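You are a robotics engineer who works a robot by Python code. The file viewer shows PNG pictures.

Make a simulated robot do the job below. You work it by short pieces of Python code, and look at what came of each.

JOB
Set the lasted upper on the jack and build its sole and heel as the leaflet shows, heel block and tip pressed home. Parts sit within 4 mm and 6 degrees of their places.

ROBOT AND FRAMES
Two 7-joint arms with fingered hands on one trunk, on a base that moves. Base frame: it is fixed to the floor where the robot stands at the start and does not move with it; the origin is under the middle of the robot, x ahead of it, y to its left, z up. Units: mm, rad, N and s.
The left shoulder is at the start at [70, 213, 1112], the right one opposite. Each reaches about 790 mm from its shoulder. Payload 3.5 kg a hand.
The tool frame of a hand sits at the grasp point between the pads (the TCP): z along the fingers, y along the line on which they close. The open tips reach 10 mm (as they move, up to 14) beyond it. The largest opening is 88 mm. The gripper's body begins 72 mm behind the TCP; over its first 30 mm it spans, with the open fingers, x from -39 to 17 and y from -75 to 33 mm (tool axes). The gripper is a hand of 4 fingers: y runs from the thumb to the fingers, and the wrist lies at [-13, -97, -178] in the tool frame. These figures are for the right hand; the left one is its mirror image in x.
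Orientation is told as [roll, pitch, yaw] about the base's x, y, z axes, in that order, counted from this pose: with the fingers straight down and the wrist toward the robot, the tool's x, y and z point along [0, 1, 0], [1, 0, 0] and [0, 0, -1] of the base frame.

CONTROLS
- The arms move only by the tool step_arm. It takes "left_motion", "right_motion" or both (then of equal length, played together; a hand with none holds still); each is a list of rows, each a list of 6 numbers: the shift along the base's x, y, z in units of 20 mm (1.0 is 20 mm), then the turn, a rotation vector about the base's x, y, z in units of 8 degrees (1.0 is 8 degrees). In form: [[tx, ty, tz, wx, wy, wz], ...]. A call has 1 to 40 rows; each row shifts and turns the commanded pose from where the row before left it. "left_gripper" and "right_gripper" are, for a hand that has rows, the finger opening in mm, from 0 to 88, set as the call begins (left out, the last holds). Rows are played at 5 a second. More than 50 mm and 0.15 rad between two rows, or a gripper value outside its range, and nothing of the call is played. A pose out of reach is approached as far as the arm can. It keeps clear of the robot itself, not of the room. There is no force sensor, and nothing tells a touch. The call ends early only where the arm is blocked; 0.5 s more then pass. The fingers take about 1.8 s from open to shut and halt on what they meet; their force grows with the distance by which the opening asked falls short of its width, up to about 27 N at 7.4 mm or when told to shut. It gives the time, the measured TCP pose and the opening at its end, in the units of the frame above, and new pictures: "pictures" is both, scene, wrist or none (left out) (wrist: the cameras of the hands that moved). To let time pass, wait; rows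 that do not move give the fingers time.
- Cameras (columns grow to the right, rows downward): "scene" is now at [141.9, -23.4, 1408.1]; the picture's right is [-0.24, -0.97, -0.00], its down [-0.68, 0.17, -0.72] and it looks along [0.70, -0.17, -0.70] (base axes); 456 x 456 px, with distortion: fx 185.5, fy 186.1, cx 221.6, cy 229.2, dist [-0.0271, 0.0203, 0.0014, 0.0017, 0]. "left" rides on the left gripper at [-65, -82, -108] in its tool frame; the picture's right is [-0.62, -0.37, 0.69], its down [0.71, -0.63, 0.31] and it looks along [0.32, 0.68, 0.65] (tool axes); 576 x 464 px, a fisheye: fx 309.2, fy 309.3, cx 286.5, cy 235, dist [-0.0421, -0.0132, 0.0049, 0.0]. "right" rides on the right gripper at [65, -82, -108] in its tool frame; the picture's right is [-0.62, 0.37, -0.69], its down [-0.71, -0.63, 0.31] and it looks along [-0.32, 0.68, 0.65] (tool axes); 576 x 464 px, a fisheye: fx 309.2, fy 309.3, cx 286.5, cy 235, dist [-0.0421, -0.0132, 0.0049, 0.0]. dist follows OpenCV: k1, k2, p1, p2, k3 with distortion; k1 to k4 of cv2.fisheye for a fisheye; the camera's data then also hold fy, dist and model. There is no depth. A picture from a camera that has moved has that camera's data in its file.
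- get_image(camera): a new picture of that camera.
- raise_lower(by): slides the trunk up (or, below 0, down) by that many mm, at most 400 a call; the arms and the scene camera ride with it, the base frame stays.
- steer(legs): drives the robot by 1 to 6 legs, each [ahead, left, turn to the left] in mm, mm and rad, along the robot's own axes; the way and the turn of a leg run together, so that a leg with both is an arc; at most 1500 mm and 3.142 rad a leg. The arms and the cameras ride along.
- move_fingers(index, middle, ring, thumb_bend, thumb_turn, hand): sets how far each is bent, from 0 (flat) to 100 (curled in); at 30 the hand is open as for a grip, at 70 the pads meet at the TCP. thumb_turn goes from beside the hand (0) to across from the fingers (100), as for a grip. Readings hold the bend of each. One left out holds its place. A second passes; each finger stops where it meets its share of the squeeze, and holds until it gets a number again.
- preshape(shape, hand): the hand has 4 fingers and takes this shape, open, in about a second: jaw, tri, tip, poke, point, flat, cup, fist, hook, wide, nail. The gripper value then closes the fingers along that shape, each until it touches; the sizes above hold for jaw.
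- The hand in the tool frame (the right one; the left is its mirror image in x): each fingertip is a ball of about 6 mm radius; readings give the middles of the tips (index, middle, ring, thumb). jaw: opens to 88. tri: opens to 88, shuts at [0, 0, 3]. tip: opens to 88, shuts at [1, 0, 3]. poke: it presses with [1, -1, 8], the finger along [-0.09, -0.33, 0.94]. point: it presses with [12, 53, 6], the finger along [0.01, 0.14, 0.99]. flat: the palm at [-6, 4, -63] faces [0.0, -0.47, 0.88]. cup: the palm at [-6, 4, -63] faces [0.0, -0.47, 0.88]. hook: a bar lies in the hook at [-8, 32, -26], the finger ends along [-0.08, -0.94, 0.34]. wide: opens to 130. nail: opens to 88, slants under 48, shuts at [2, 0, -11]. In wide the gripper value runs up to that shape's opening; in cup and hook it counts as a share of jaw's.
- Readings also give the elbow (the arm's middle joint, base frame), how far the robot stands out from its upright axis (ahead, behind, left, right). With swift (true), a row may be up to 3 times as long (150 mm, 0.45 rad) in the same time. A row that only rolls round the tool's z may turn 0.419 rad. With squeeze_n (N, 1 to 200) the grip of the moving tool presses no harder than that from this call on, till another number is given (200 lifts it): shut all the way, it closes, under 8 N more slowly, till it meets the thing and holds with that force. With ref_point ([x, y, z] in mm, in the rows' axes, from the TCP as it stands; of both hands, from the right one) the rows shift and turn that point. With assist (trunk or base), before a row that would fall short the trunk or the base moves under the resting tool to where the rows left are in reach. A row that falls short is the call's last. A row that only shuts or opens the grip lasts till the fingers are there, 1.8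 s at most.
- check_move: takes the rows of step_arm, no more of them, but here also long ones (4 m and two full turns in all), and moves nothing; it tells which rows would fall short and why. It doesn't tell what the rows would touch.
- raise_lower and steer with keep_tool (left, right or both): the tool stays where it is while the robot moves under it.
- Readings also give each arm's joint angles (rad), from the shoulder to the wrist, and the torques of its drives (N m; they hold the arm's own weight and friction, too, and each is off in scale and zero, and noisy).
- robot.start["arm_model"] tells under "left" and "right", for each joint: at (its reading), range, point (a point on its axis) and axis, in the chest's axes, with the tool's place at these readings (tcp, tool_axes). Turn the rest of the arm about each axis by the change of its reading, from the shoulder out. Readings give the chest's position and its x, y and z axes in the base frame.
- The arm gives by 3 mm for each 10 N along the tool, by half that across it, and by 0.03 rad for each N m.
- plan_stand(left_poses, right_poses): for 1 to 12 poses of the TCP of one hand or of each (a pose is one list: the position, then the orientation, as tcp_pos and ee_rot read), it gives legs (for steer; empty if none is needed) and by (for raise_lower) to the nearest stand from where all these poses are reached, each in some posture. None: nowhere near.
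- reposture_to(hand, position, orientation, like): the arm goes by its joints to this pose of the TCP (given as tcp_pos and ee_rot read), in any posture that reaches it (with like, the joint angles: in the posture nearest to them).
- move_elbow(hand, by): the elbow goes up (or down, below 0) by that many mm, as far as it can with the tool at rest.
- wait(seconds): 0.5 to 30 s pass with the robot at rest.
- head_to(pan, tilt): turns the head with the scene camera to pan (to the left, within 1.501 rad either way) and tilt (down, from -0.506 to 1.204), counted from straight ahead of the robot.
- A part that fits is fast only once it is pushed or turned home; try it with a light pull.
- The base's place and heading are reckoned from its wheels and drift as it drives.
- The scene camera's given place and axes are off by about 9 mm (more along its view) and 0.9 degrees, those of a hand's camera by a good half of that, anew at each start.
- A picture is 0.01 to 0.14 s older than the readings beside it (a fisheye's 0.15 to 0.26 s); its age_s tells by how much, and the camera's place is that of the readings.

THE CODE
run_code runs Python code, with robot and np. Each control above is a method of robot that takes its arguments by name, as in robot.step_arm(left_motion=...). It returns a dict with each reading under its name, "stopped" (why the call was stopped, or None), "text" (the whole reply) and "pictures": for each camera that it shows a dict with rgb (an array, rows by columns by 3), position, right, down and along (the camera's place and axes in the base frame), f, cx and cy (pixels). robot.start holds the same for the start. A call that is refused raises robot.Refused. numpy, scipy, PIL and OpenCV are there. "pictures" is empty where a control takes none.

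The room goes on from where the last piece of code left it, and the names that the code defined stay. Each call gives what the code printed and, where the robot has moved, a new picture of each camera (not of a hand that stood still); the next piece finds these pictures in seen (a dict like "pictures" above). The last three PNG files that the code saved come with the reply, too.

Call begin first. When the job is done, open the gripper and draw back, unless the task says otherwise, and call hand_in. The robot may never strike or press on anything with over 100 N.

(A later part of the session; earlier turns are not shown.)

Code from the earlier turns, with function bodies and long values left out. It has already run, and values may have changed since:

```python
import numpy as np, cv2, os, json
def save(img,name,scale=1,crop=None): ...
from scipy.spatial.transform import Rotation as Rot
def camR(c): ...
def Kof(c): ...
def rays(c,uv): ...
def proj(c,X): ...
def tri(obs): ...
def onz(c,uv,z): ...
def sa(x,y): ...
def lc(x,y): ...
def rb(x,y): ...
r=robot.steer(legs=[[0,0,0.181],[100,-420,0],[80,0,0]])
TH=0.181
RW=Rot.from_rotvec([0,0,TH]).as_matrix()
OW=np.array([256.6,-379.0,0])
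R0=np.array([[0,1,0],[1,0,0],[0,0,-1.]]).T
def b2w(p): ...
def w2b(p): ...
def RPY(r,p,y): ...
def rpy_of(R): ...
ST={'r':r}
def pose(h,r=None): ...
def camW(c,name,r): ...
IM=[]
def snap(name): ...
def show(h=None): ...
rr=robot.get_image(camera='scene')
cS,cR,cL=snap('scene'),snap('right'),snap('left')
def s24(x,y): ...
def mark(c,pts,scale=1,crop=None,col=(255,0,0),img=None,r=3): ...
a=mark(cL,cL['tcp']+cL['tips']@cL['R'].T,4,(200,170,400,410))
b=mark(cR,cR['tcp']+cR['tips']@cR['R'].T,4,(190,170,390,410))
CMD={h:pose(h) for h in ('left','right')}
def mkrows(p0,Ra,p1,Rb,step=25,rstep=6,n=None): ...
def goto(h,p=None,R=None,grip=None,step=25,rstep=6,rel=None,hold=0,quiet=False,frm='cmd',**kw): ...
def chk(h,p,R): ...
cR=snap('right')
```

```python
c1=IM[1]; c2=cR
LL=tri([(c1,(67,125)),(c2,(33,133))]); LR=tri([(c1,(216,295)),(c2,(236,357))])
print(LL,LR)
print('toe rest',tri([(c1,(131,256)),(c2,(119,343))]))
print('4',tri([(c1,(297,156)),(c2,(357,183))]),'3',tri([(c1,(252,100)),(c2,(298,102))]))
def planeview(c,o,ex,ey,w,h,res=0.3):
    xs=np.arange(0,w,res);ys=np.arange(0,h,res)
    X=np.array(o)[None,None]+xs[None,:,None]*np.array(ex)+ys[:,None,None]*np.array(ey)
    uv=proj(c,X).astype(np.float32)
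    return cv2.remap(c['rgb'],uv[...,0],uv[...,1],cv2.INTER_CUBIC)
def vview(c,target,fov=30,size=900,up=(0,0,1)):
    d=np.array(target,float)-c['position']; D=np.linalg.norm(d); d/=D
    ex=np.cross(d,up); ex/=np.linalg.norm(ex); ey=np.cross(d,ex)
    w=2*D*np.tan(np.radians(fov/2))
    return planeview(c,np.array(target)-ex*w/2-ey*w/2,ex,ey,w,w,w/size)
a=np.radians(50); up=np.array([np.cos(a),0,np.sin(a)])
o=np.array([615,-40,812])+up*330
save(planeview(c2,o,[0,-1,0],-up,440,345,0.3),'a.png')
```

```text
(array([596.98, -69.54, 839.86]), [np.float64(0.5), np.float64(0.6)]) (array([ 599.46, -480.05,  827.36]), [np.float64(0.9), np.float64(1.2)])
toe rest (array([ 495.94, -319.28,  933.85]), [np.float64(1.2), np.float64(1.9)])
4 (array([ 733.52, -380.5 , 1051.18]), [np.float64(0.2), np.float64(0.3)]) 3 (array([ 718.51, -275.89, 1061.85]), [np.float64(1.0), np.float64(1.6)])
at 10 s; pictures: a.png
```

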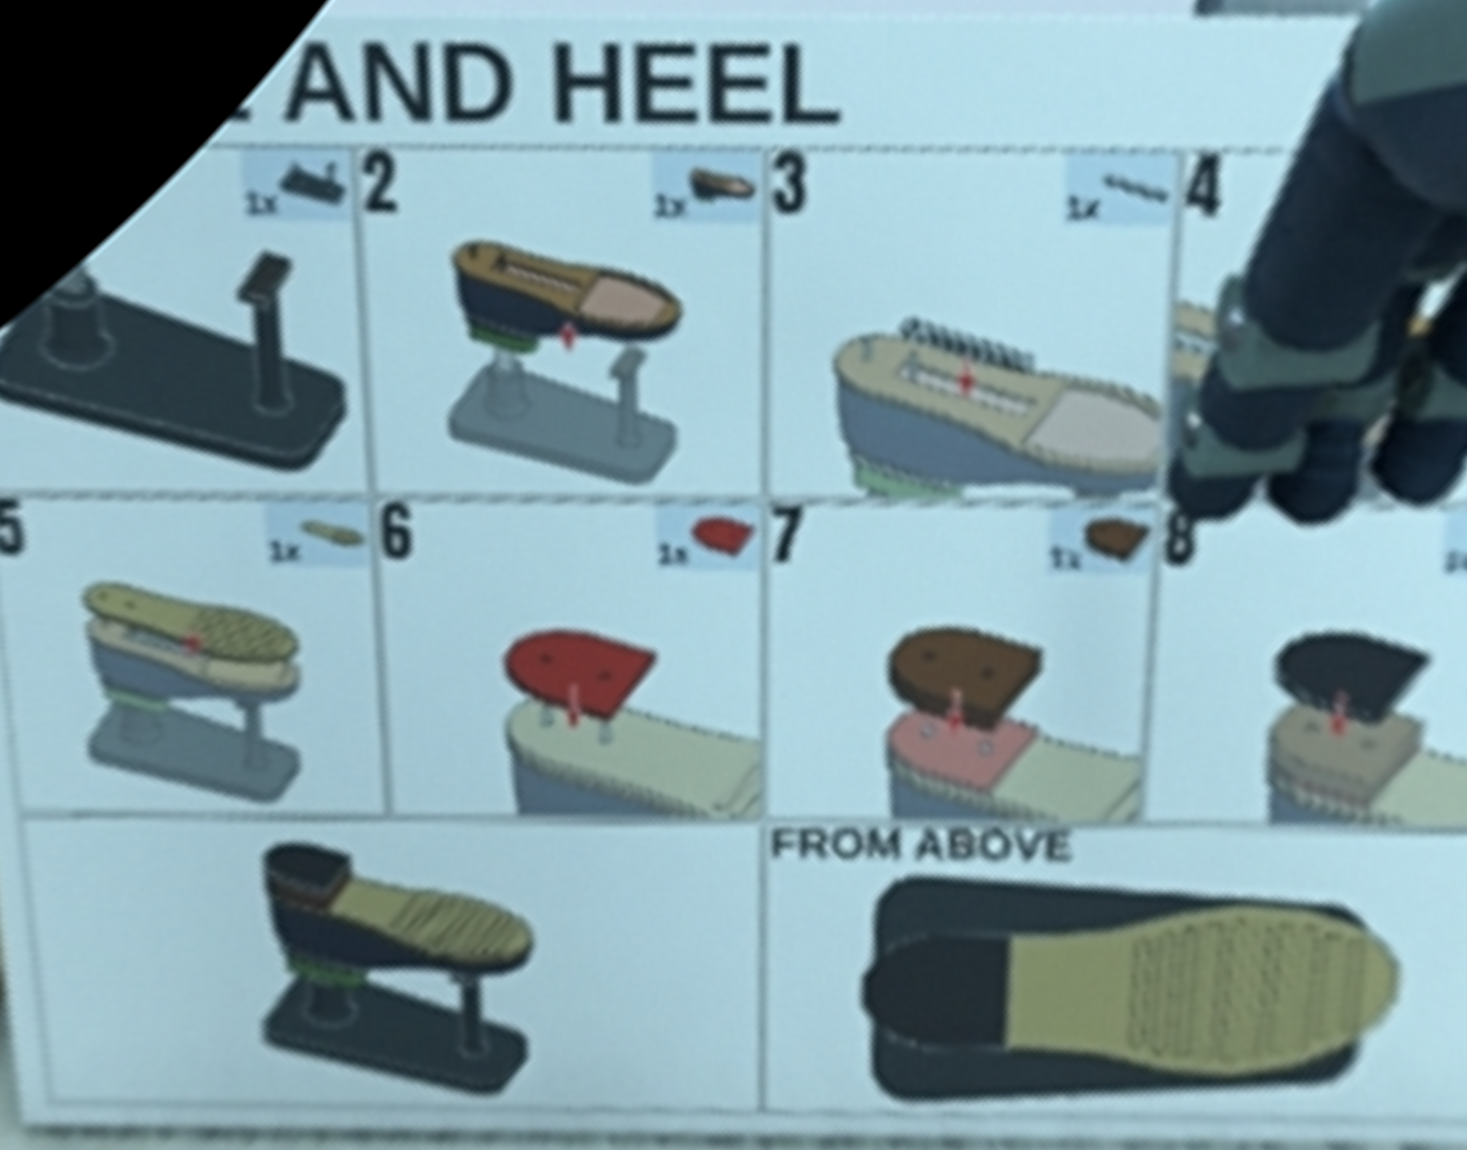

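```python
goto('left',[470,230,1130],RPY(0,0,0)); snap('left')
ids=[]
for p,a in [([590,-420,1060],(0,0,-10)),([600,-330,1070],(0,0,-30)),([580,-230,1070],(0,0,-15)),([520,-260,1060],(0,15,25)),([470,-200,1060],(-15,0,50))]:
    t=chk('right',p,RPY(*a))
    if not t.startswith('every'): print(p,a,t); continue
    goto('right',p,RPY(*a)); robot.wait(seconds=0.5); ids.append(snap('right')['id'])
def sheet(ids,name,cols=3):
    ims=[IM[i]['rgb'].copy() for i in ids]
    ims=[cv2.copyMakeBorder(m,0,464-m.shape[0],0,576-m.shape[1],cv2.BORDER_CONSTANT) for m in ims]
    for m,i in zip(ims,ids): cv2.putText(m,str(i),(5,25),0,0.8,(255,255,0),2)
    while len(ims)%cols: ims.append(ims[0]*0)
    save(np.vstack([np.hstack(ims[i:i+cols]) for i in range(0,len(ims),cols)]),name)
sheet(ids,'a.png')
```

```text
left at [ 469.99  231.17 1131.3 ] rpy [0.23 0.23 0.06] err [-0.01  1.17  1.3 ] [0.23 0.23 0.06] gap 87.6 t 13.3
right at [ 592.31 -417.55 1061.6 ] rpy [ 0.34 -0.17 -9.97] err [2.31 2.45 1.6 ] [ 0.31 -0.23  0.03] gap 87.6 t 14.6
right at [ 599.9  -328.86 1070.1 ] rpy [ -0.11  -0.11 -30.14] err [-0.1   1.14  0.1 ] [-0.16 -0.04 -0.14] gap 87.6 t 17.1
right at [ 579.67 -227.77 1069.9 ] rpy [ -0.17  -0.06 -15.18] err [-0.33  2.23 -0.1 ] [-0.18 -0.01 -0.18] gap 87.6 t 19.0
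right at [ 520.46 -258.   1061.1 ] rpy [-0.11 14.9  24.81] err [0.46 2.   1.1 ] [-0.06 -0.14 -0.16] gap 87.6 t 21.5
right at [ 470.18 -197.77 1062.5 ] rpy [-15.13  -0.34  49.9 ] err [0.18 2.23 2.5 ] [ 0.18 -0.32 -0.1 ] gap 87.6 t 23.6
at 24 s; pictures: scene, right, left, a.png
```

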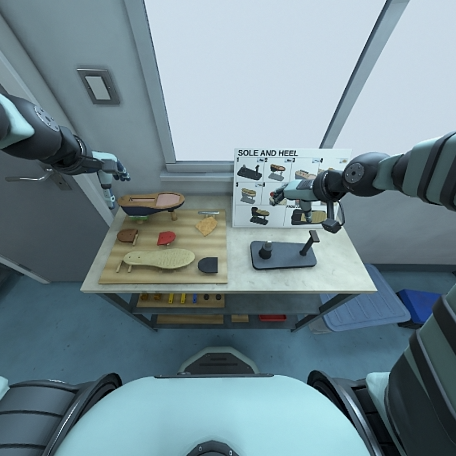

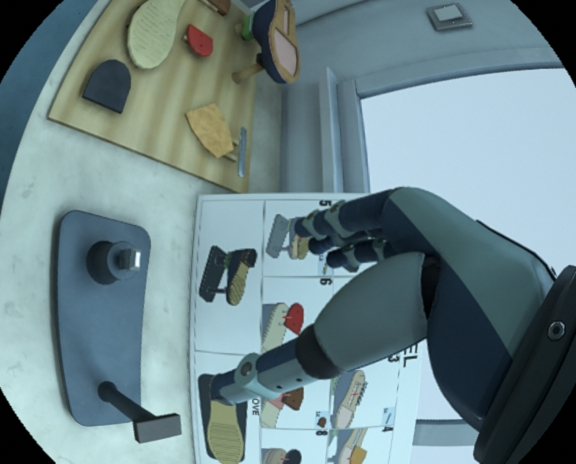

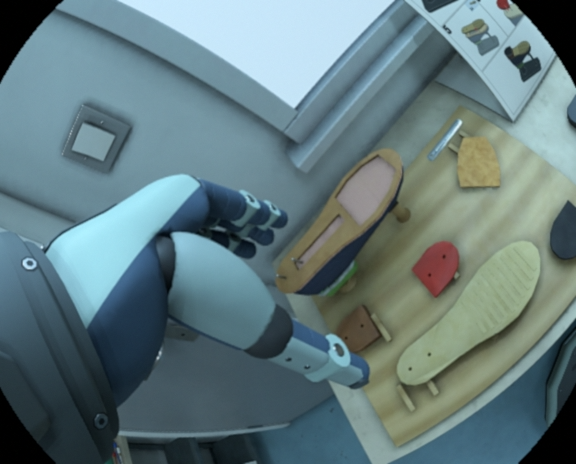

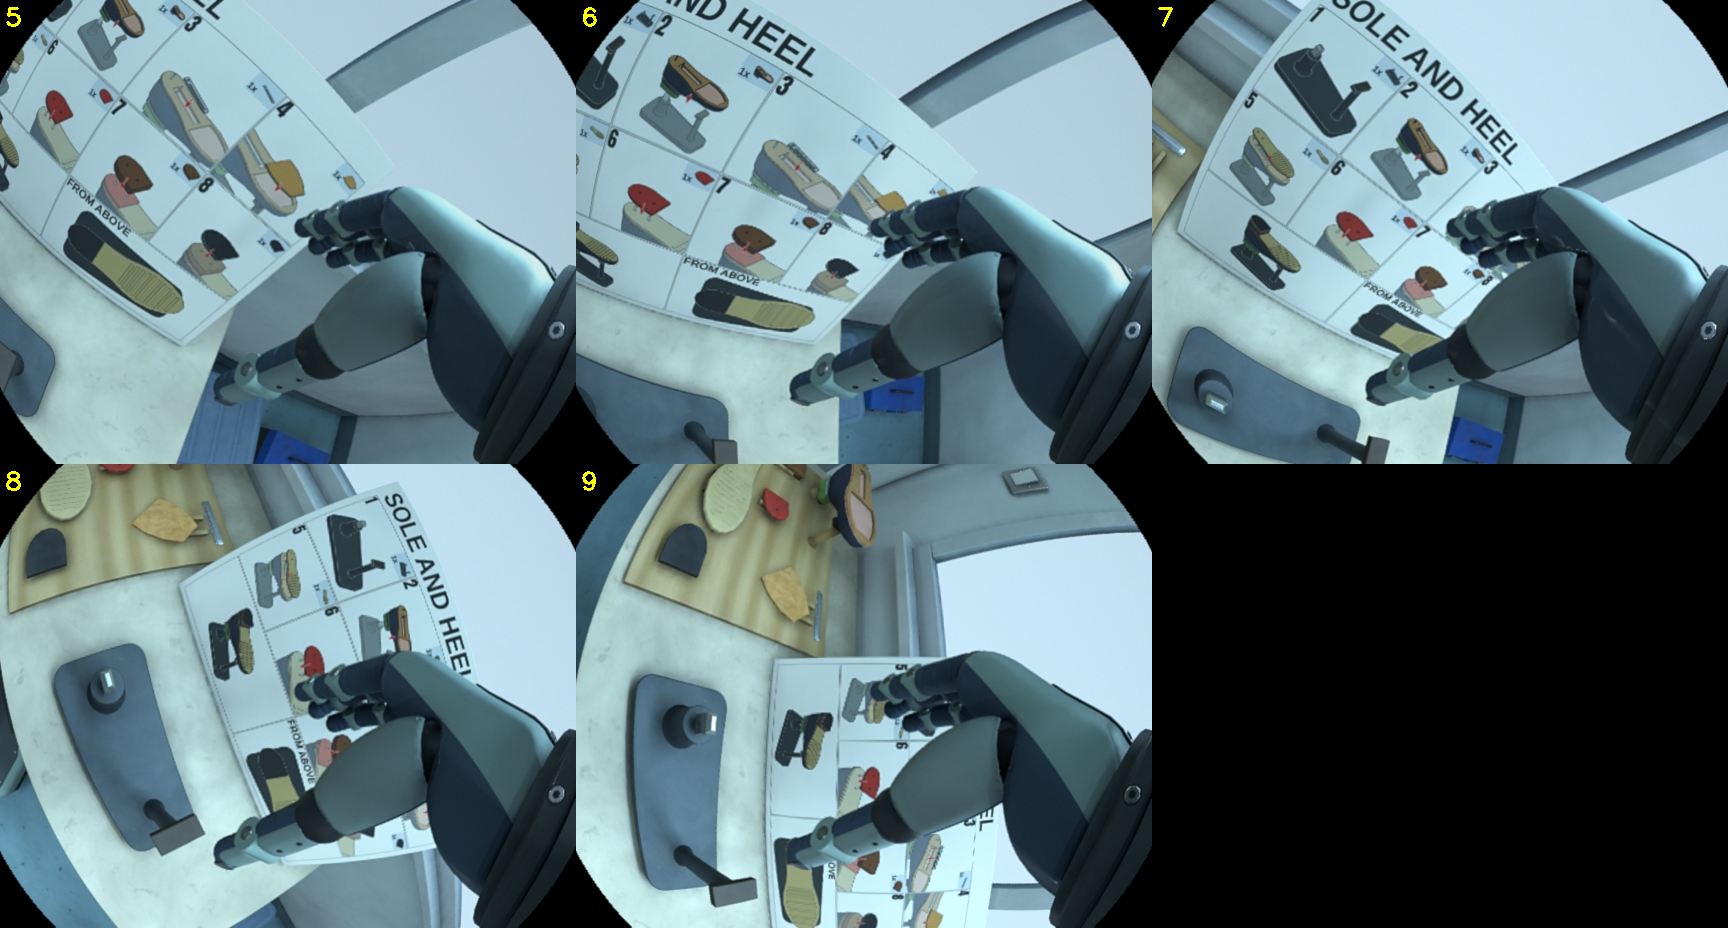

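```python
def wait(s=0.5):
    ST['r']=robot.wait(seconds=s); return ST['r']
def look(h,p,a,**kw):
    R=RPY(*a) if np.ndim(a)==1 else a
    t=chk(h,p,R)
    if not t.startswith('every'): print('SKIP',p,a,t); return None
    goto(h,p,R,**kw); wait(0.5); return snap(h)['id']
idsR=[1]+[3]+ids
for p,a in [([470,-330,1060],(0,-20,0)),([480,-400,1080],(20,0,10))]:
    idsR.append(look('right',p,a))
goto('right',[400,-430,1120],RPY(0,0,0))
idsL=[]
for p,a in [([560,150,1060],(0,0,0)),([600,40,1060],(0,0,-10)),([590,-80,1070],(0,0,10)),([520,-100,1060],(0,15,-25)),([480,-60,1060],(15,0,-40)),([480,20,1040],(0,-20,0)),([470,100,1040],(-15,10,0)),([440,200,1000],(0,10,-15))]:
    i=look('left',p,a)
    if i is not None: idsL.append(i)
sheet(idsL,'a.png'); print(idsR,idsL)
```

```text
right at [ 469.88 -328.86 1061.  ] rpy [  0.11 -20.34   0.06] err [-0.12  1.14  1.  ] [ 0.11 -0.34  0.1 ] gap 87.6 t 26.2
right at [ 479.69 -397.44 1080.4 ] rpy [19.94  0.    9.8 ] err [-0.31  2.56  0.4 ] [-0.06 -0.01 -0.2 ] gap 87.6 t 29.1
right at [ 400.42 -425.63 1121.3 ] rpy [-0.23 -0.06 -0.4 ] err [0.42 4.37 1.3 ] [-0.23 -0.06 -0.4 ] gap 87.6 t 30.8
left at [ 559.93  150.46 1061.3 ] rpy [-0.29 -0.06  0.  ] err [-0.07  0.46  1.3 ] [-0.29 -0.06 -0.  ] gap 87.6 t 32.6
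left at [ 601.12   40.55 1061.7 ] rpy [  0.    -0.06 -10.08] err [1.12 0.55 1.7 ] [-0.01 -0.06 -0.08] gap 87.6 t 35.2
SKIP [590, -80, 1070] (0, 0, 10) left hand would fall short: row 4 (row 4: the arm would meet the robot's body; short by 21.0 mm and 0.052 rad; another posture of the arm reaches the last pose; with assist the robot looks for a place from which the rows are in reach)
left fingertips at the last pose, as now bent (base frame): [[899.0, -339.0, 1069.0], [895.0, -325.0, 1068.0], [890.0, -312.0, 1071.0], [804.0, -368.0, 1070.0]]
left at [ 520.19  -98.35 1061.1 ] rpy [ -0.17  14.95 -25.32] err [0.19 1.65 1.1 ] [-0.17  0.03 -0.28] gap 87.6 t 37.5
left at [ 479.5   -59.08 1061.6 ] rpy [ 14.78  -0.11 -40.05] err [-0.5   0.92  1.6 ] [-0.24  0.05 -0.05] gap 87.6 t 39.4
left at [ 481.44   20.98 1041.  ] rpy [ -0.17 -20.34  -0.11] err [1.44 0.98 1.  ] [-0.16 -0.34 -0.17] gap 87.6 t 42.0
left at [ 470.    101.25 1040.9 ] rpy [-15.13   9.91   0.11] err [0.   1.25 0.9 ] [-0.12 -0.09  0.14] gap 87.6 t 44.4
left at [ 441.11  200.57 1001.8 ] rpy [ -0.52  10.08 -15.01] err [1.11 0.57 1.8 ] [-0.47  0.21  0.08] gap 87.6 t 46.4
[1, 3, 5, 6, 7, 8, 9, 10, 11] [12, 13, 14, 15, 16, 17, 18]
at 47 s; pictures: scene, right, left, a.png
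```

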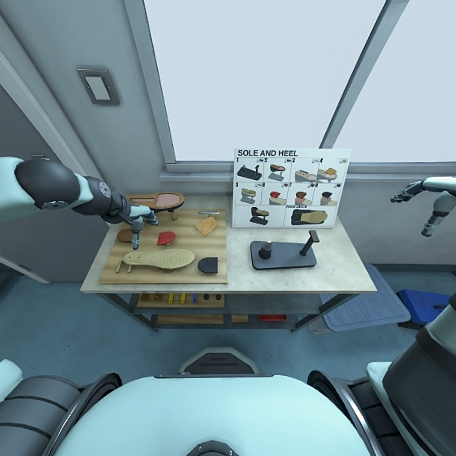

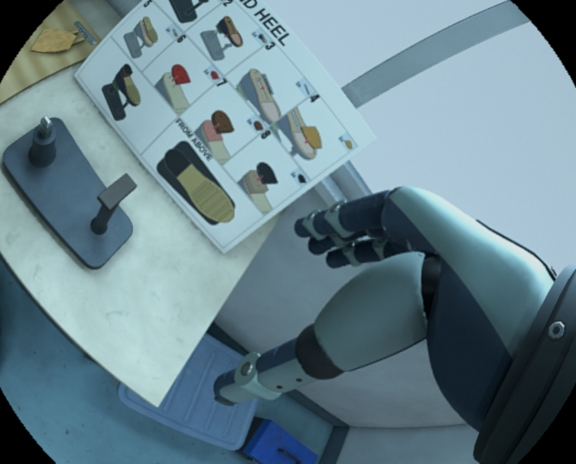

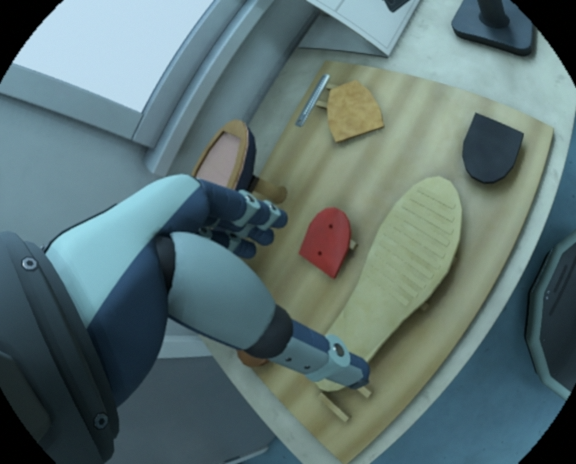

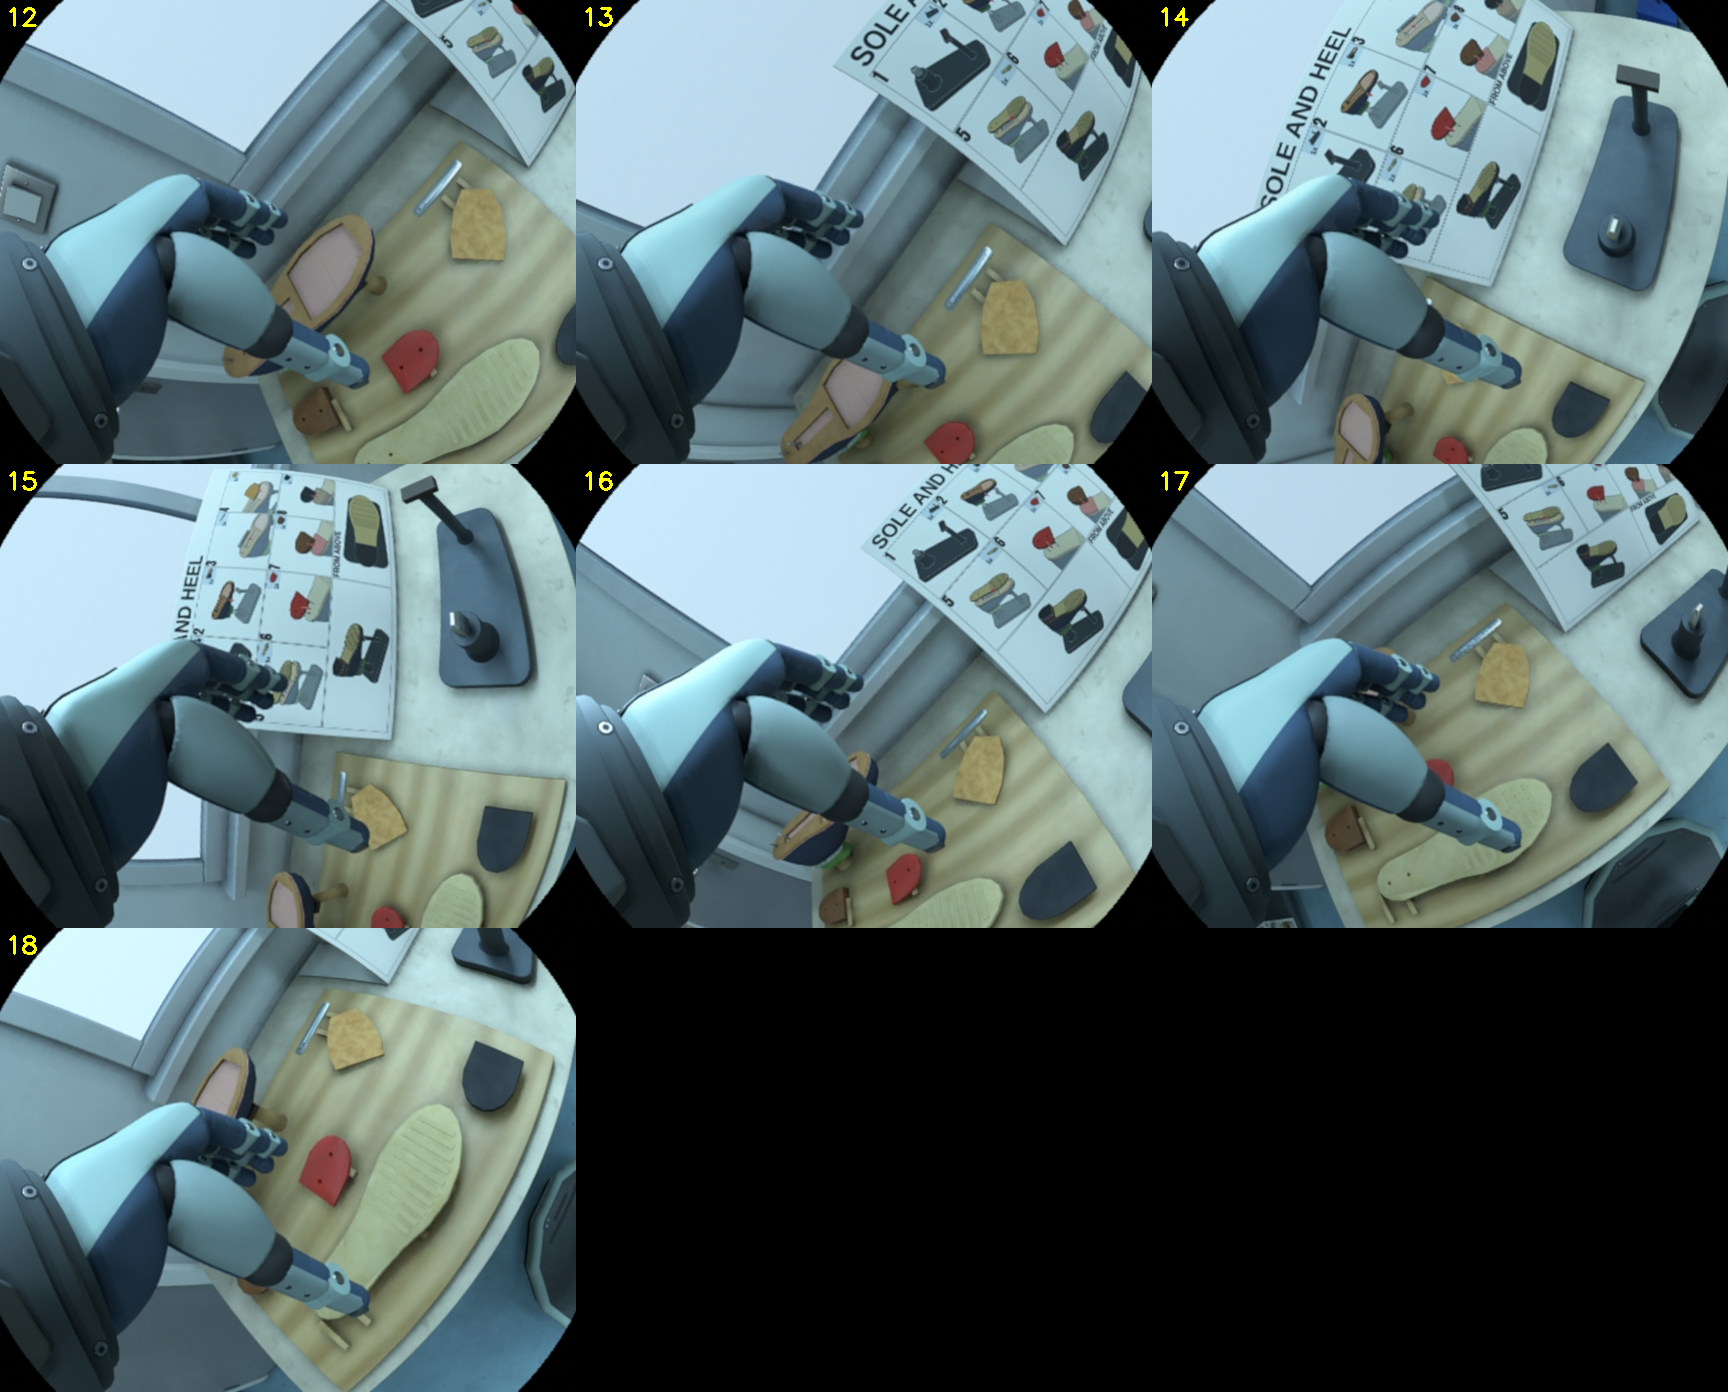

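```python
def handmask(name):
    m=np.zeros((464,576),np.uint8); cv2.circle(m,(287,235),292,255,-1)
    if name=='right': poly=[(288,222),(310,205),(400,180),(480,215),(576,265),(576,464),(465,464),(480,425),(430,385),(420,350),(335,385),(300,385),(225,412),(205,395),(212,370),(290,335),(320,300),(345,272),(322,272),(300,255)]
    else: poly=[(294,212),(270,195),(185,168),(100,208),(0,230),(0,464),(130,464),(125,410),(170,360),(175,325),(250,362),(350,396),(375,380),(368,352),(340,328),(297,315),(265,280),(250,262),(280,245)]
    cv2.fillPoly(m,[np.array(poly)],0); return m
MASK={n:handmask(n) for n in('left','right')}; MASK['scene']=np.full((456,456),255,np.uint8)
CAL={n:np.zeros(6) for n in('left','right','scene')}
DV={}
def cc(c,cal=None,dv=None):
    if isinstance(c,(int,np.integer)): c=IM[c]
    x=CAL[c['name']] if cal is None else cal
    R=camR(c); d=dict(c)
    p=c['position']+R@x[:3]; R=R@Rot.from_rotvec(x[3:6]).as_matrix()
    if dv is None: dv=DV.get(c.get('id'))
    if dv is not None:
        p=p+dv[:3]; R=Rot.from_rotvec(dv[3:]).as_matrix()@R
    d['position']=p; d['right'],d['down'],d['along']=R.T
    return d
def pv(c,o,ex,ey,w,h,res):
    xs=np.arange(0,w,res);ys=np.arange(0,h,res)
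    X=np.array(o)[None,None]+xs[None,:,None]*np.array(ex)+ys[:,None,None]*np.array(ey)
    uv=proj(c,X).astype(np.float32)
    return cv2.remap(c['rgb'],uv[...,0],uv[...,1],cv2.INTER_CUBIC),cv2.remap(MASK[c['name']],uv[...,0],uv[...,1],cv2.INTER_NEAREST),uv
a=np.radians(62); up=np.array([np.cos(a),0,np.sin(a)])
LP=dict(o=np.array([599,-50,830])+up*330,ex=np.array([0,-1.,0]),ey=-up)
allids=[0,1,2,3,4]+list(range(5,19))
ims=[]
for i in allids:
    im,m,uv=pv(cc(i),LP['o'],LP['ex'],LP['ey'],450,350,1.25); im[m==0]=0; cv2.putText(im,str(i),(5,25),0,0.8,(255,255,0),2); ims.append(im)
while len(ims)%5: ims.append(ims[0]*0)
save(np.vstack([np.hstack(ims[i:i+5]) for i in range(0,len(ims),5)]),'a.png')
```

```text
at 47 s; pictures: a.png
```

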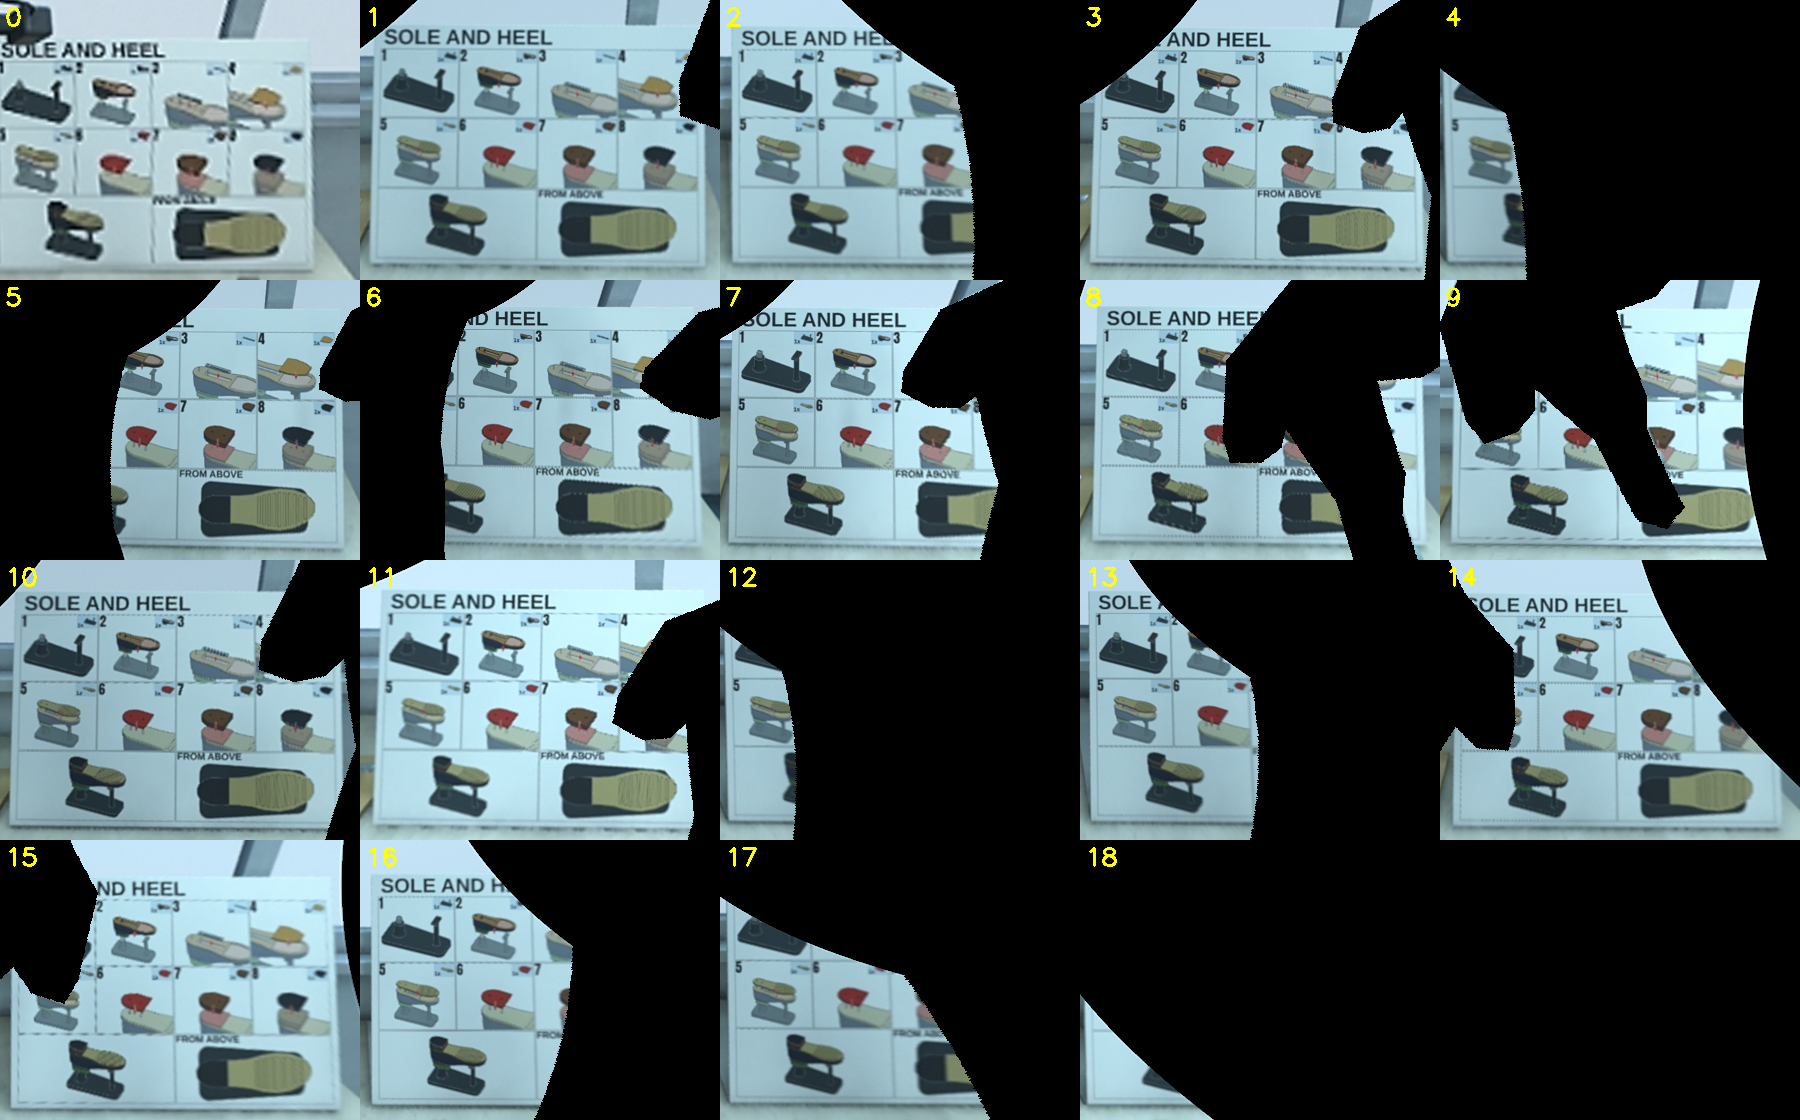

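```python
from scipy.sparse import lil_matrix
def gray(im,s=1.2):
    g=im.astype(np.float32).mean(2); return cv2.GaussianBlur(g,(0,0),s)
def track(PL,ref,ids,w,h,res=0.7,half=20,search=40,pts=None,thr=0.8,roi=None,maxn=120):
    V={i:pv(cc(i),PL['o'],PL['ex'],PL['ey'],w,h,res) for i in set(ids)|{ref}}
    G={i:gray(V[i][0]) for i in V}
    Mk={i:cv2.erode(V[i][1],np.ones((2*half+3,2*half+3),np.uint8),borderValue=0) for i in V}
    m=Mk[ref].copy()
    if roi is not None:
        mm=np.zeros_like(m); x0,y0,x1,y1=[int(v/res) for v in roi]; mm[y0:y1,x0:x1]=255; m&=mm
    if pts is None: pts=cv2.goodFeaturesToTrack(G[ref],maxn,0.02,half,mask=m,blockSize=half).reshape(-1,2).astype(int)
    T=[]
    for x,y in pts:
        t=G[ref][y-half:y+half+1,x-half:x+half+1]; ob={}
        for i in V:
            x0=max(0,x-half-search);y0=max(0,y-half-search)
            s=G[i][y0:y+half+search+1,x0:x+half+search+1]
            if s.shape[0]<t.shape[0]+3 or s.shape[1]<t.shape[1]+3: continue
            q=cv2.matchTemplate(s,t,cv2.TM_CCOEFF_NORMED); _,mx,_,(a,b)=cv2.minMaxLoc(q)
            if mx<thr or a in(0,q.shape[1]-1) or b in(0,q.shape[0]-1): continue
            X,Y=x0+a+half,y0+b+half
            if Mk[i][Y,X]==0: continue
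            n=q[b-1:b+2,a-1:a+2]
            g=np.array([n[1,2]-n[1,0],n[2,1]-n[0,1]])/2
            H=np.array([[n[1,2]-2*n[1,1]+n[1,0],(n[2,2]+n[0,0]-n[0,2]-n[2,0])/4],[0,n[2,1]-2*n[1,1]+n[0,1]]]);H[1,0]=H[0,1]
            d=-np.linalg.solve(H,g)
            if np.abs(d).max()>1.5: continue
            Pw=PL['o']+(X+d[0])*res*PL['ex']+(Y+d[1])*res*PL['ey']
            ob[i]=proj(cc(i),Pw)
        if len(ob)>=3: T.append(dict(X=PL['o']+x*res*PL['ex']+y*res*PL['ey'],ob=ob))
    return T
def BA(T,sp=0.6,sr=0.002,spx=0.4,verbose=True):
    ids=sorted({i for t in T for i in t['ob']}); names=['left','right','scene']
    obs={i:([k for k,t in enumerate(T) if i in t['ob']]) for i in ids}
    uvs={i:np.array([T[k]['ob'][i] for k in obs[i]]) for i in ids}
    nv=len(ids); sc=np.array([1,1,1,.002,.002,.002])
    x0=np.r_[np.concatenate([CAL[n]/sc for n in names]),np.concatenate([DV.get(i,np.zeros(6))/sc for i in ids]),np.concatenate([t['X'] for t in T])]
    def f(x,split=False):
        X=x[18+6*nv:].reshape(-1,3); out=[]
        for j,i in enumerate(ids):
            k=names.index(IM[i]['name'])
            c=cc(IM[i],x[6*k:6*k+6]*sc,x[18+6*j:24+6*j]*sc)
            e=(proj(c,X[obs[i]])-uvs[i])/spx
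            if split: out.append(e*spx); continue
            n=np.linalg.norm(e,axis=1,keepdims=True); e=e*np.sqrt(2*np.log1p(n**2/4)*2)/np.maximum(n,1e-9)
            out.append(e.ravel())
        if split: return out
        out.append(x[:18]*sc/np.tile([6,6,6,.015,.015,.015],3))
        out.append(x[18:18+6*nv]*np.tile(sc/np.array([sp]*3+[sr]*3),nv))
        return np.concatenate(out)
    m=len(f(x0)); J=lil_matrix((m,len(x0)),dtype=int); r0=0
    for j,i in enumerate(ids):
        k=names.index(IM[i]['name'])
        n=2*len(obs[i]); J[r0:r0+n,6*k:6*k+6]=1; J[r0:r0+n,18+6*j:24+6*j]=1
        for q,kk in enumerate(obs[i]): J[r0+2*q:r0+2*q+2,18+6*nv+3*kk:18+6*nv+3*kk+3]=1
        r0+=n
    for q in range(18+6*nv): J[r0+q,q]=1
    from scipy.optimize._numdiff import approx_derivative, group_columns
    grp=group_columns(J); x=x0.copy(); lam=1e-3; cur=(f(x)**2).sum()
    for it in range(40):
        Jm=approx_derivative(f,x,sparsity=(J,grp),method='2-point',abs_step=1e-4); H=(Jm.T@Jm).toarray(); g=Jm.T@f(x)
        for _ in range(8):
            dx=-np.linalg.solve(H+lam*np.eye(len(x)),g); new=(f(x+dx)**2).sum()
            if new<cur: lam/=5; break
            lam=lam*10+1e-3
        else: break
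        x+=dx; done=cur-new<1e-4*cur; cur=new
        if done: break
    sd=np.sqrt(np.diag(np.linalg.inv(H+1e-9*np.eye(len(x))))[:18])
    for k,n in enumerate(names):
        CAL[n]=x[6*k:6*k+6]*sc
        if verbose: print(n,CAL[n][:3],np.degrees(CAL[n][3:]),'sd',sd[6*k:6*k+3],np.degrees(sd[6*k+3:6*k+6]*.002))
    E=f(x,True)
    for j,i in enumerate(ids):
        DV[i]=x[18+6*j:24+6*j]*sc
        if verbose: print(i,IM[i]['name'],len(obs[i]),'med %.2f'%np.median(np.linalg.norm(E[j],axis=1)),DV[i][:3],np.degrees(DV[i][3:]))
    for k,t in enumerate(T): t['X']=x[18+6*nv+3*k:18+6*nv+3*k+3]
T1=track(LP,1,allids,450,350,roi=(30,40,420,315))
print(len(T1)); BA(T1)
X=np.array([t['X'] for t in T1]); m=X.mean(0); u,s,vt=np.linalg.svd(X-m); print(m,vt,s/np.sqrt(len(X)))
```

```text
98
Traceback (most recent call last):
  File "code14", line 80, in <module>
    print(len(T1)); BA(T1)
                    ~~^^^^
  File "code14", line 52, in BA
    m=len(f(x0)); J=lil_matrix((m,len(x0)),dtype=int); r0=0
          ~^^^^
  File "code14", line 49, in f
    out.append(x[:18]*sc/np.tile([6,6,6,.015,.015,.015],3))
               ~~~~~~^~~
ValueError: operands could not be broadcast together with shapes (18,) (6,)
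at 47 s; pictures: none, as the robot has not moved
```

```python
src='''
from scipy.optimize._numdiff import approx_derivative, group_columns
def BA(T,sp=0.6,sr=0.002,spx=0.4,verbose=True):
    ids=sorted({i for t in T for i in t['ob']}); names=['left','right','scene']
    obs={i:([k for k,t in enumerate(T) if i in t['ob']]) for i in ids}
    uvs={i:np.array([T[k]['ob'][i] for k in obs[i]],float) for i in ids}
    wt={i:np.array([T[k].get('w',1.) for k in obs[i]])[:,None] for i in ids}
    nv=len(ids); sc=np.array([1,1,1,.002,.002,.002])
    x0=np.r_[np.concatenate([CAL[n]/sc for n in names]),np.concatenate([DV.get(i,np.zeros(6))/sc for i in ids]),np.concatenate([t['X'] for t in T])]
    def f(x,split=False):
        X=x[18+6*nv:].reshape(-1,3); out=[]
        for j,i in enumerate(ids):
            k=names.index(IM[i]['name'])
            c=cc(IM[i],x[6*k:6*k+6]*sc,x[18+6*j:24+6*j]*sc)
            e=(proj(c,X[obs[i]])-uvs[i])/spx
            if split: out.append(e*spx); continue
            e=e*wt[i]
            n2=(e**2).sum(1,keepdims=True)+1e-9; e=e*np.sqrt(4*np.log1p(n2/4)/n2)
            out.append(e.ravel())
        if split: return out
        out.append(x[:18]*np.tile(sc/np.array([6,6,6,.015,.015,.015]),3))
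        out.append(x[18:18+6*nv]*np.tile(sc/np.array([sp]*3+[sr]*3),nv))
        return np.concatenate(out)
    m=len(f(x0)); J=lil_matrix((m,len(x0)),dtype=int); r0=0
    for j,i in enumerate(ids):
        k=names.index(IM[i]['name'])
        n=2*len(obs[i]); J[r0:r0+n,6*k:6*k+6]=1; J[r0:r0+n,18+6*j:24+6*j]=1
        for q,kk in enumerate(obs[i]): J[r0+2*q:r0+2*q+2,18+6*nv+3*kk:18+6*nv+3*kk+3]=1
        r0+=n
    for q in range(18+6*nv): J[r0+q,q]=1
    grp=group_columns(J); x=x0.copy(); lam=1e-3; cur=(f(x)**2).sum()
    for it in range(60):
        Jm=approx_derivative(f,x,sparsity=(J,grp),method='2-point',abs_step=1e-4); H=(Jm.T@Jm).toarray(); g=Jm.T@f(x)
        for _ in range(8):
            dx=-np.linalg.solve(H+lam*np.eye(len(x)),g); new=(f(x+dx)**2).sum()
            if new<cur: lam/=5; break
            lam=lam*10+1e-3
        else: break
        x+=dx; done=cur-new<1e-5*cur; cur=new
        if done: break
    sd=np.sqrt(np.diag(np.linalg.inv(H+1e-9*np.eye(len(x))))[:18])
    print('cost',cur,'n',m,'it',it)
    for k,n in enumerate(names):
        CAL[n]=x[6*k:6*k+6]*sc
        print(n,CAL[n][:3],np.degrees(CAL[n][3:]),'sd',sd[6*k:6*k+3],np.degrees(sd[6*k+3:6*k+6]*.002))
    E=f(x,True)
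    for j,i in enumerate(ids):
        DV[i]=x[18+6*j:24+6*j]*sc
        if verbose: print(i,IM[i]['name'],len(obs[i]),'med %.2f'%np.median(np.linalg.norm(E[j],axis=1)),DV[i][:3],np.degrees(DV[i][3:]))
    for k,t in enumerate(T): t['X']=x[18+6*nv+3*k:18+6*nv+3*k+3]
'''
open('ba.py','w').write(src); exec(src)
import time; t0=time.time()
BA(T1,spx=3,verbose=False); BA(T1)
X=np.array([t['X'] for t in T1]); m=X.mean(0); u,s,vt=np.linalg.svd(X-m); print(m,vt,s/np.sqrt(len(X)),time.time()-t0)
```

```text
cost 30.784545856991727 n 2038 it 3
left [-3.01  4.39 -2.55] [ 0.09 -0.63  0.18] sd [2.24 2.07 1.83] [0.29 0.27 0.2 ]
right [-0.48 -2.47  3.45] [ 0.06 -0.04 -0.04] sd [1.68 1.55 1.44] [0.2  0.21 0.18]
scene [ 4.58 -2.03 -0.84] [ 0.47  1.17 -0.08] sd [5.34 5.34 5.84] [0.48 0.47 0.79]
cost 188.07740699943542 n 2038 it 4
left [-2.4   5.65 -2.62] [ 0.22 -0.58  0.09] sd [0.91 0.88 1.05] [0.12 0.11 0.1 ]
right [-0.61 -0.59  2.91] [ 0.27 -0.01 -0.06] sd [0.83 0.66 0.96] [0.1  0.09 0.1 ]
scene [ 4.7  -3.2  -7.68] [0.33 1.21 0.29] sd [5.1  5.25 4.47] [0.42 0.41 0.4 ]
0 scene 15 med 0.24 [-0.02 -0.05  0.08] [-0.01 -0.01 -0.02]
1 right 98 med 0.09 [ 1.35 -0.24 -1.86] [-0.    0.1  -0.08]
2 left 66 med 0.13 [ 1.38 -0.59 -2.23] [0.07 0.09 0.13]
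3 right 79 med 0.07 [-0.16 -0.77 -0.3 ] [-0.05  0.01 -0.03]
4 left 5 med 0.08 [-0.15 -0.01 -0.04] [ 0.01  0.04 -0.03]
5 right 55 med 0.07 [0.12 0.06 0.52] [ 0.03 -0.12  0.03]
6 right 64 med 0.07 [-0.07  0.12  0.35] [ 0.03 -0.01 -0.07]
7 right 66 med 0.08 [0.28 0.38 0.54] [-0.02 -0.01  0.02]
8 right 45 med 0.07 [-0.63  0.69 -0.41] [0.01 0.11 0.15]
9 right 32 med 0.08 [-0.1   0.14 -0.24] [0.05 0.05 0.  ]
10 right 88 med 0.07 [-0.71 -0.74  0.1 ] [ 0.01  0.   -0.1 ]
11 right 82 med 0.07 [-0.5  -0.4   0.98] [-0.04 -0.11  0.04]
12 left 4 med 0.13 [0.2  0.25 0.07] [ 0.02 -0.03  0.05]
13 left 33 med 0.10 [-0.25  0.45  0.84] [-0.02 -0.04  0.  ]
14 left 66 med 0.08 [-0.52  0.23  1.1 ] [-0.07 -0.   -0.05]
15 left 79 med 0.10 [-0.77  0.05  0.52] [-0.02 -0.02 -0.09]
16 left 49 med 0.09 [ 0.72 -0.11 -0.43] [ 0.02 -0.01 -0.01]
17 left 30 med 0.11 [-0.16  0.54  0.39] [-0.05  0.02  0.01]
[ 685.62 -262.58  967.5 ] [[-0.14 -0.97 -0.22]
 [ 0.48 -0.26  0.84]
 [-0.87  0.01  0.5 ]] [108.55  73.97   0.18] 1.0941174030303955
at 47 s; pictures: none, as the robot has not moved
```

```python
n=vt[2]; ex=np.cross([0,0,1],n); ex/=np.linalg.norm(ex); ex*=np.sign(-ex[1]); up=np.cross(n,ex); up*=np.sign(up[2])
LP=dict(o=m-ex*225+up*170,ex=ex,ey=-up)
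def fuse(ids,o,ex,ey,w,h,res):
    acc=0;W=0
    for i in ids:
        im,mk,uv=pv(cc(i),o,ex,ey,w,h,res)
        du=np.gradient(uv,axis=1); dv=np.gradient(uv,axis=0)
        wgt=np.abs(du[...,0]*dv[...,1]-du[...,1]*dv[...,0])**2*np.clip(cv2.distanceTransform(mk,cv2.DIST_L2,3)/30,0,1)
        acc=acc+im*wgt[...,None]; W=W+wgt
    return (acc/np.maximum(W,1e-12)[...,None]).astype(np.uint8)
def sharp(im,s,k=1.0):
    f=im.astype(np.float32); return np.clip(f+k*(f-cv2.GaussianBlur(f,(0,0),s)),0,255).astype(np.uint8)
F=fuse([3,5,6,7,8,10,11,13,14,16],LP['o'],LP['ex'],LP['ey'],440,345,0.25)
save(sharp(F,4),'a.png')
def top(i,z,x0,x1,y0,y1,res=0.3,grid=0,c=None):
    c=c or cc(i)
    im,mk,uv=pv(c,[x1,y1,z],[0,-1,0],[-1,0,0],y1-y0,x1-x0,res); im=im.copy()
    if grid:
        for x in np.arange(np.ceil(x0/grid)*grid,x1,grid):
            v=int(round((x1-x)/res)); cv2.line(im,(0,v),(8,v),(255,255,0),1); cv2.putText(im,'%d'%x,(10,v+4),0,0.4,(255,255,0),1,cv2.LINE_AA)
            for y in np.arange(np.ceil(y0/grid)*grid,y1,grid): cv2.circle(im,(int(round((y1-y)/res)),v),1,(255,255,0),-1)
        for y in np.arange(np.ceil(y0/grid)*grid,y1,grid):
            u=int(round((y1-y)/res)); cv2.line(im,(u,0),(u,8),(255,255,0),1); cv2.putText(im,'%d'%y,(u-12,20),0,0.4,(255,255,0),1,cv2.LINE_AA)
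    cv2.putText(im,'#%s z%.0f'%(c.get('id'),z),(im.shape[1]-110,im.shape[0]-8),0,0.5,(0,255,255),1,cv2.LINE_AA)
    return im
save(np.vstack([np.hstack([top(i,840,350,780,-70,400,0.65,50) for i in ii]) for ii in ([12,17],[18,4])]),'b.png')
```

```text
at 47 s; pictures: a.png, b.png
```

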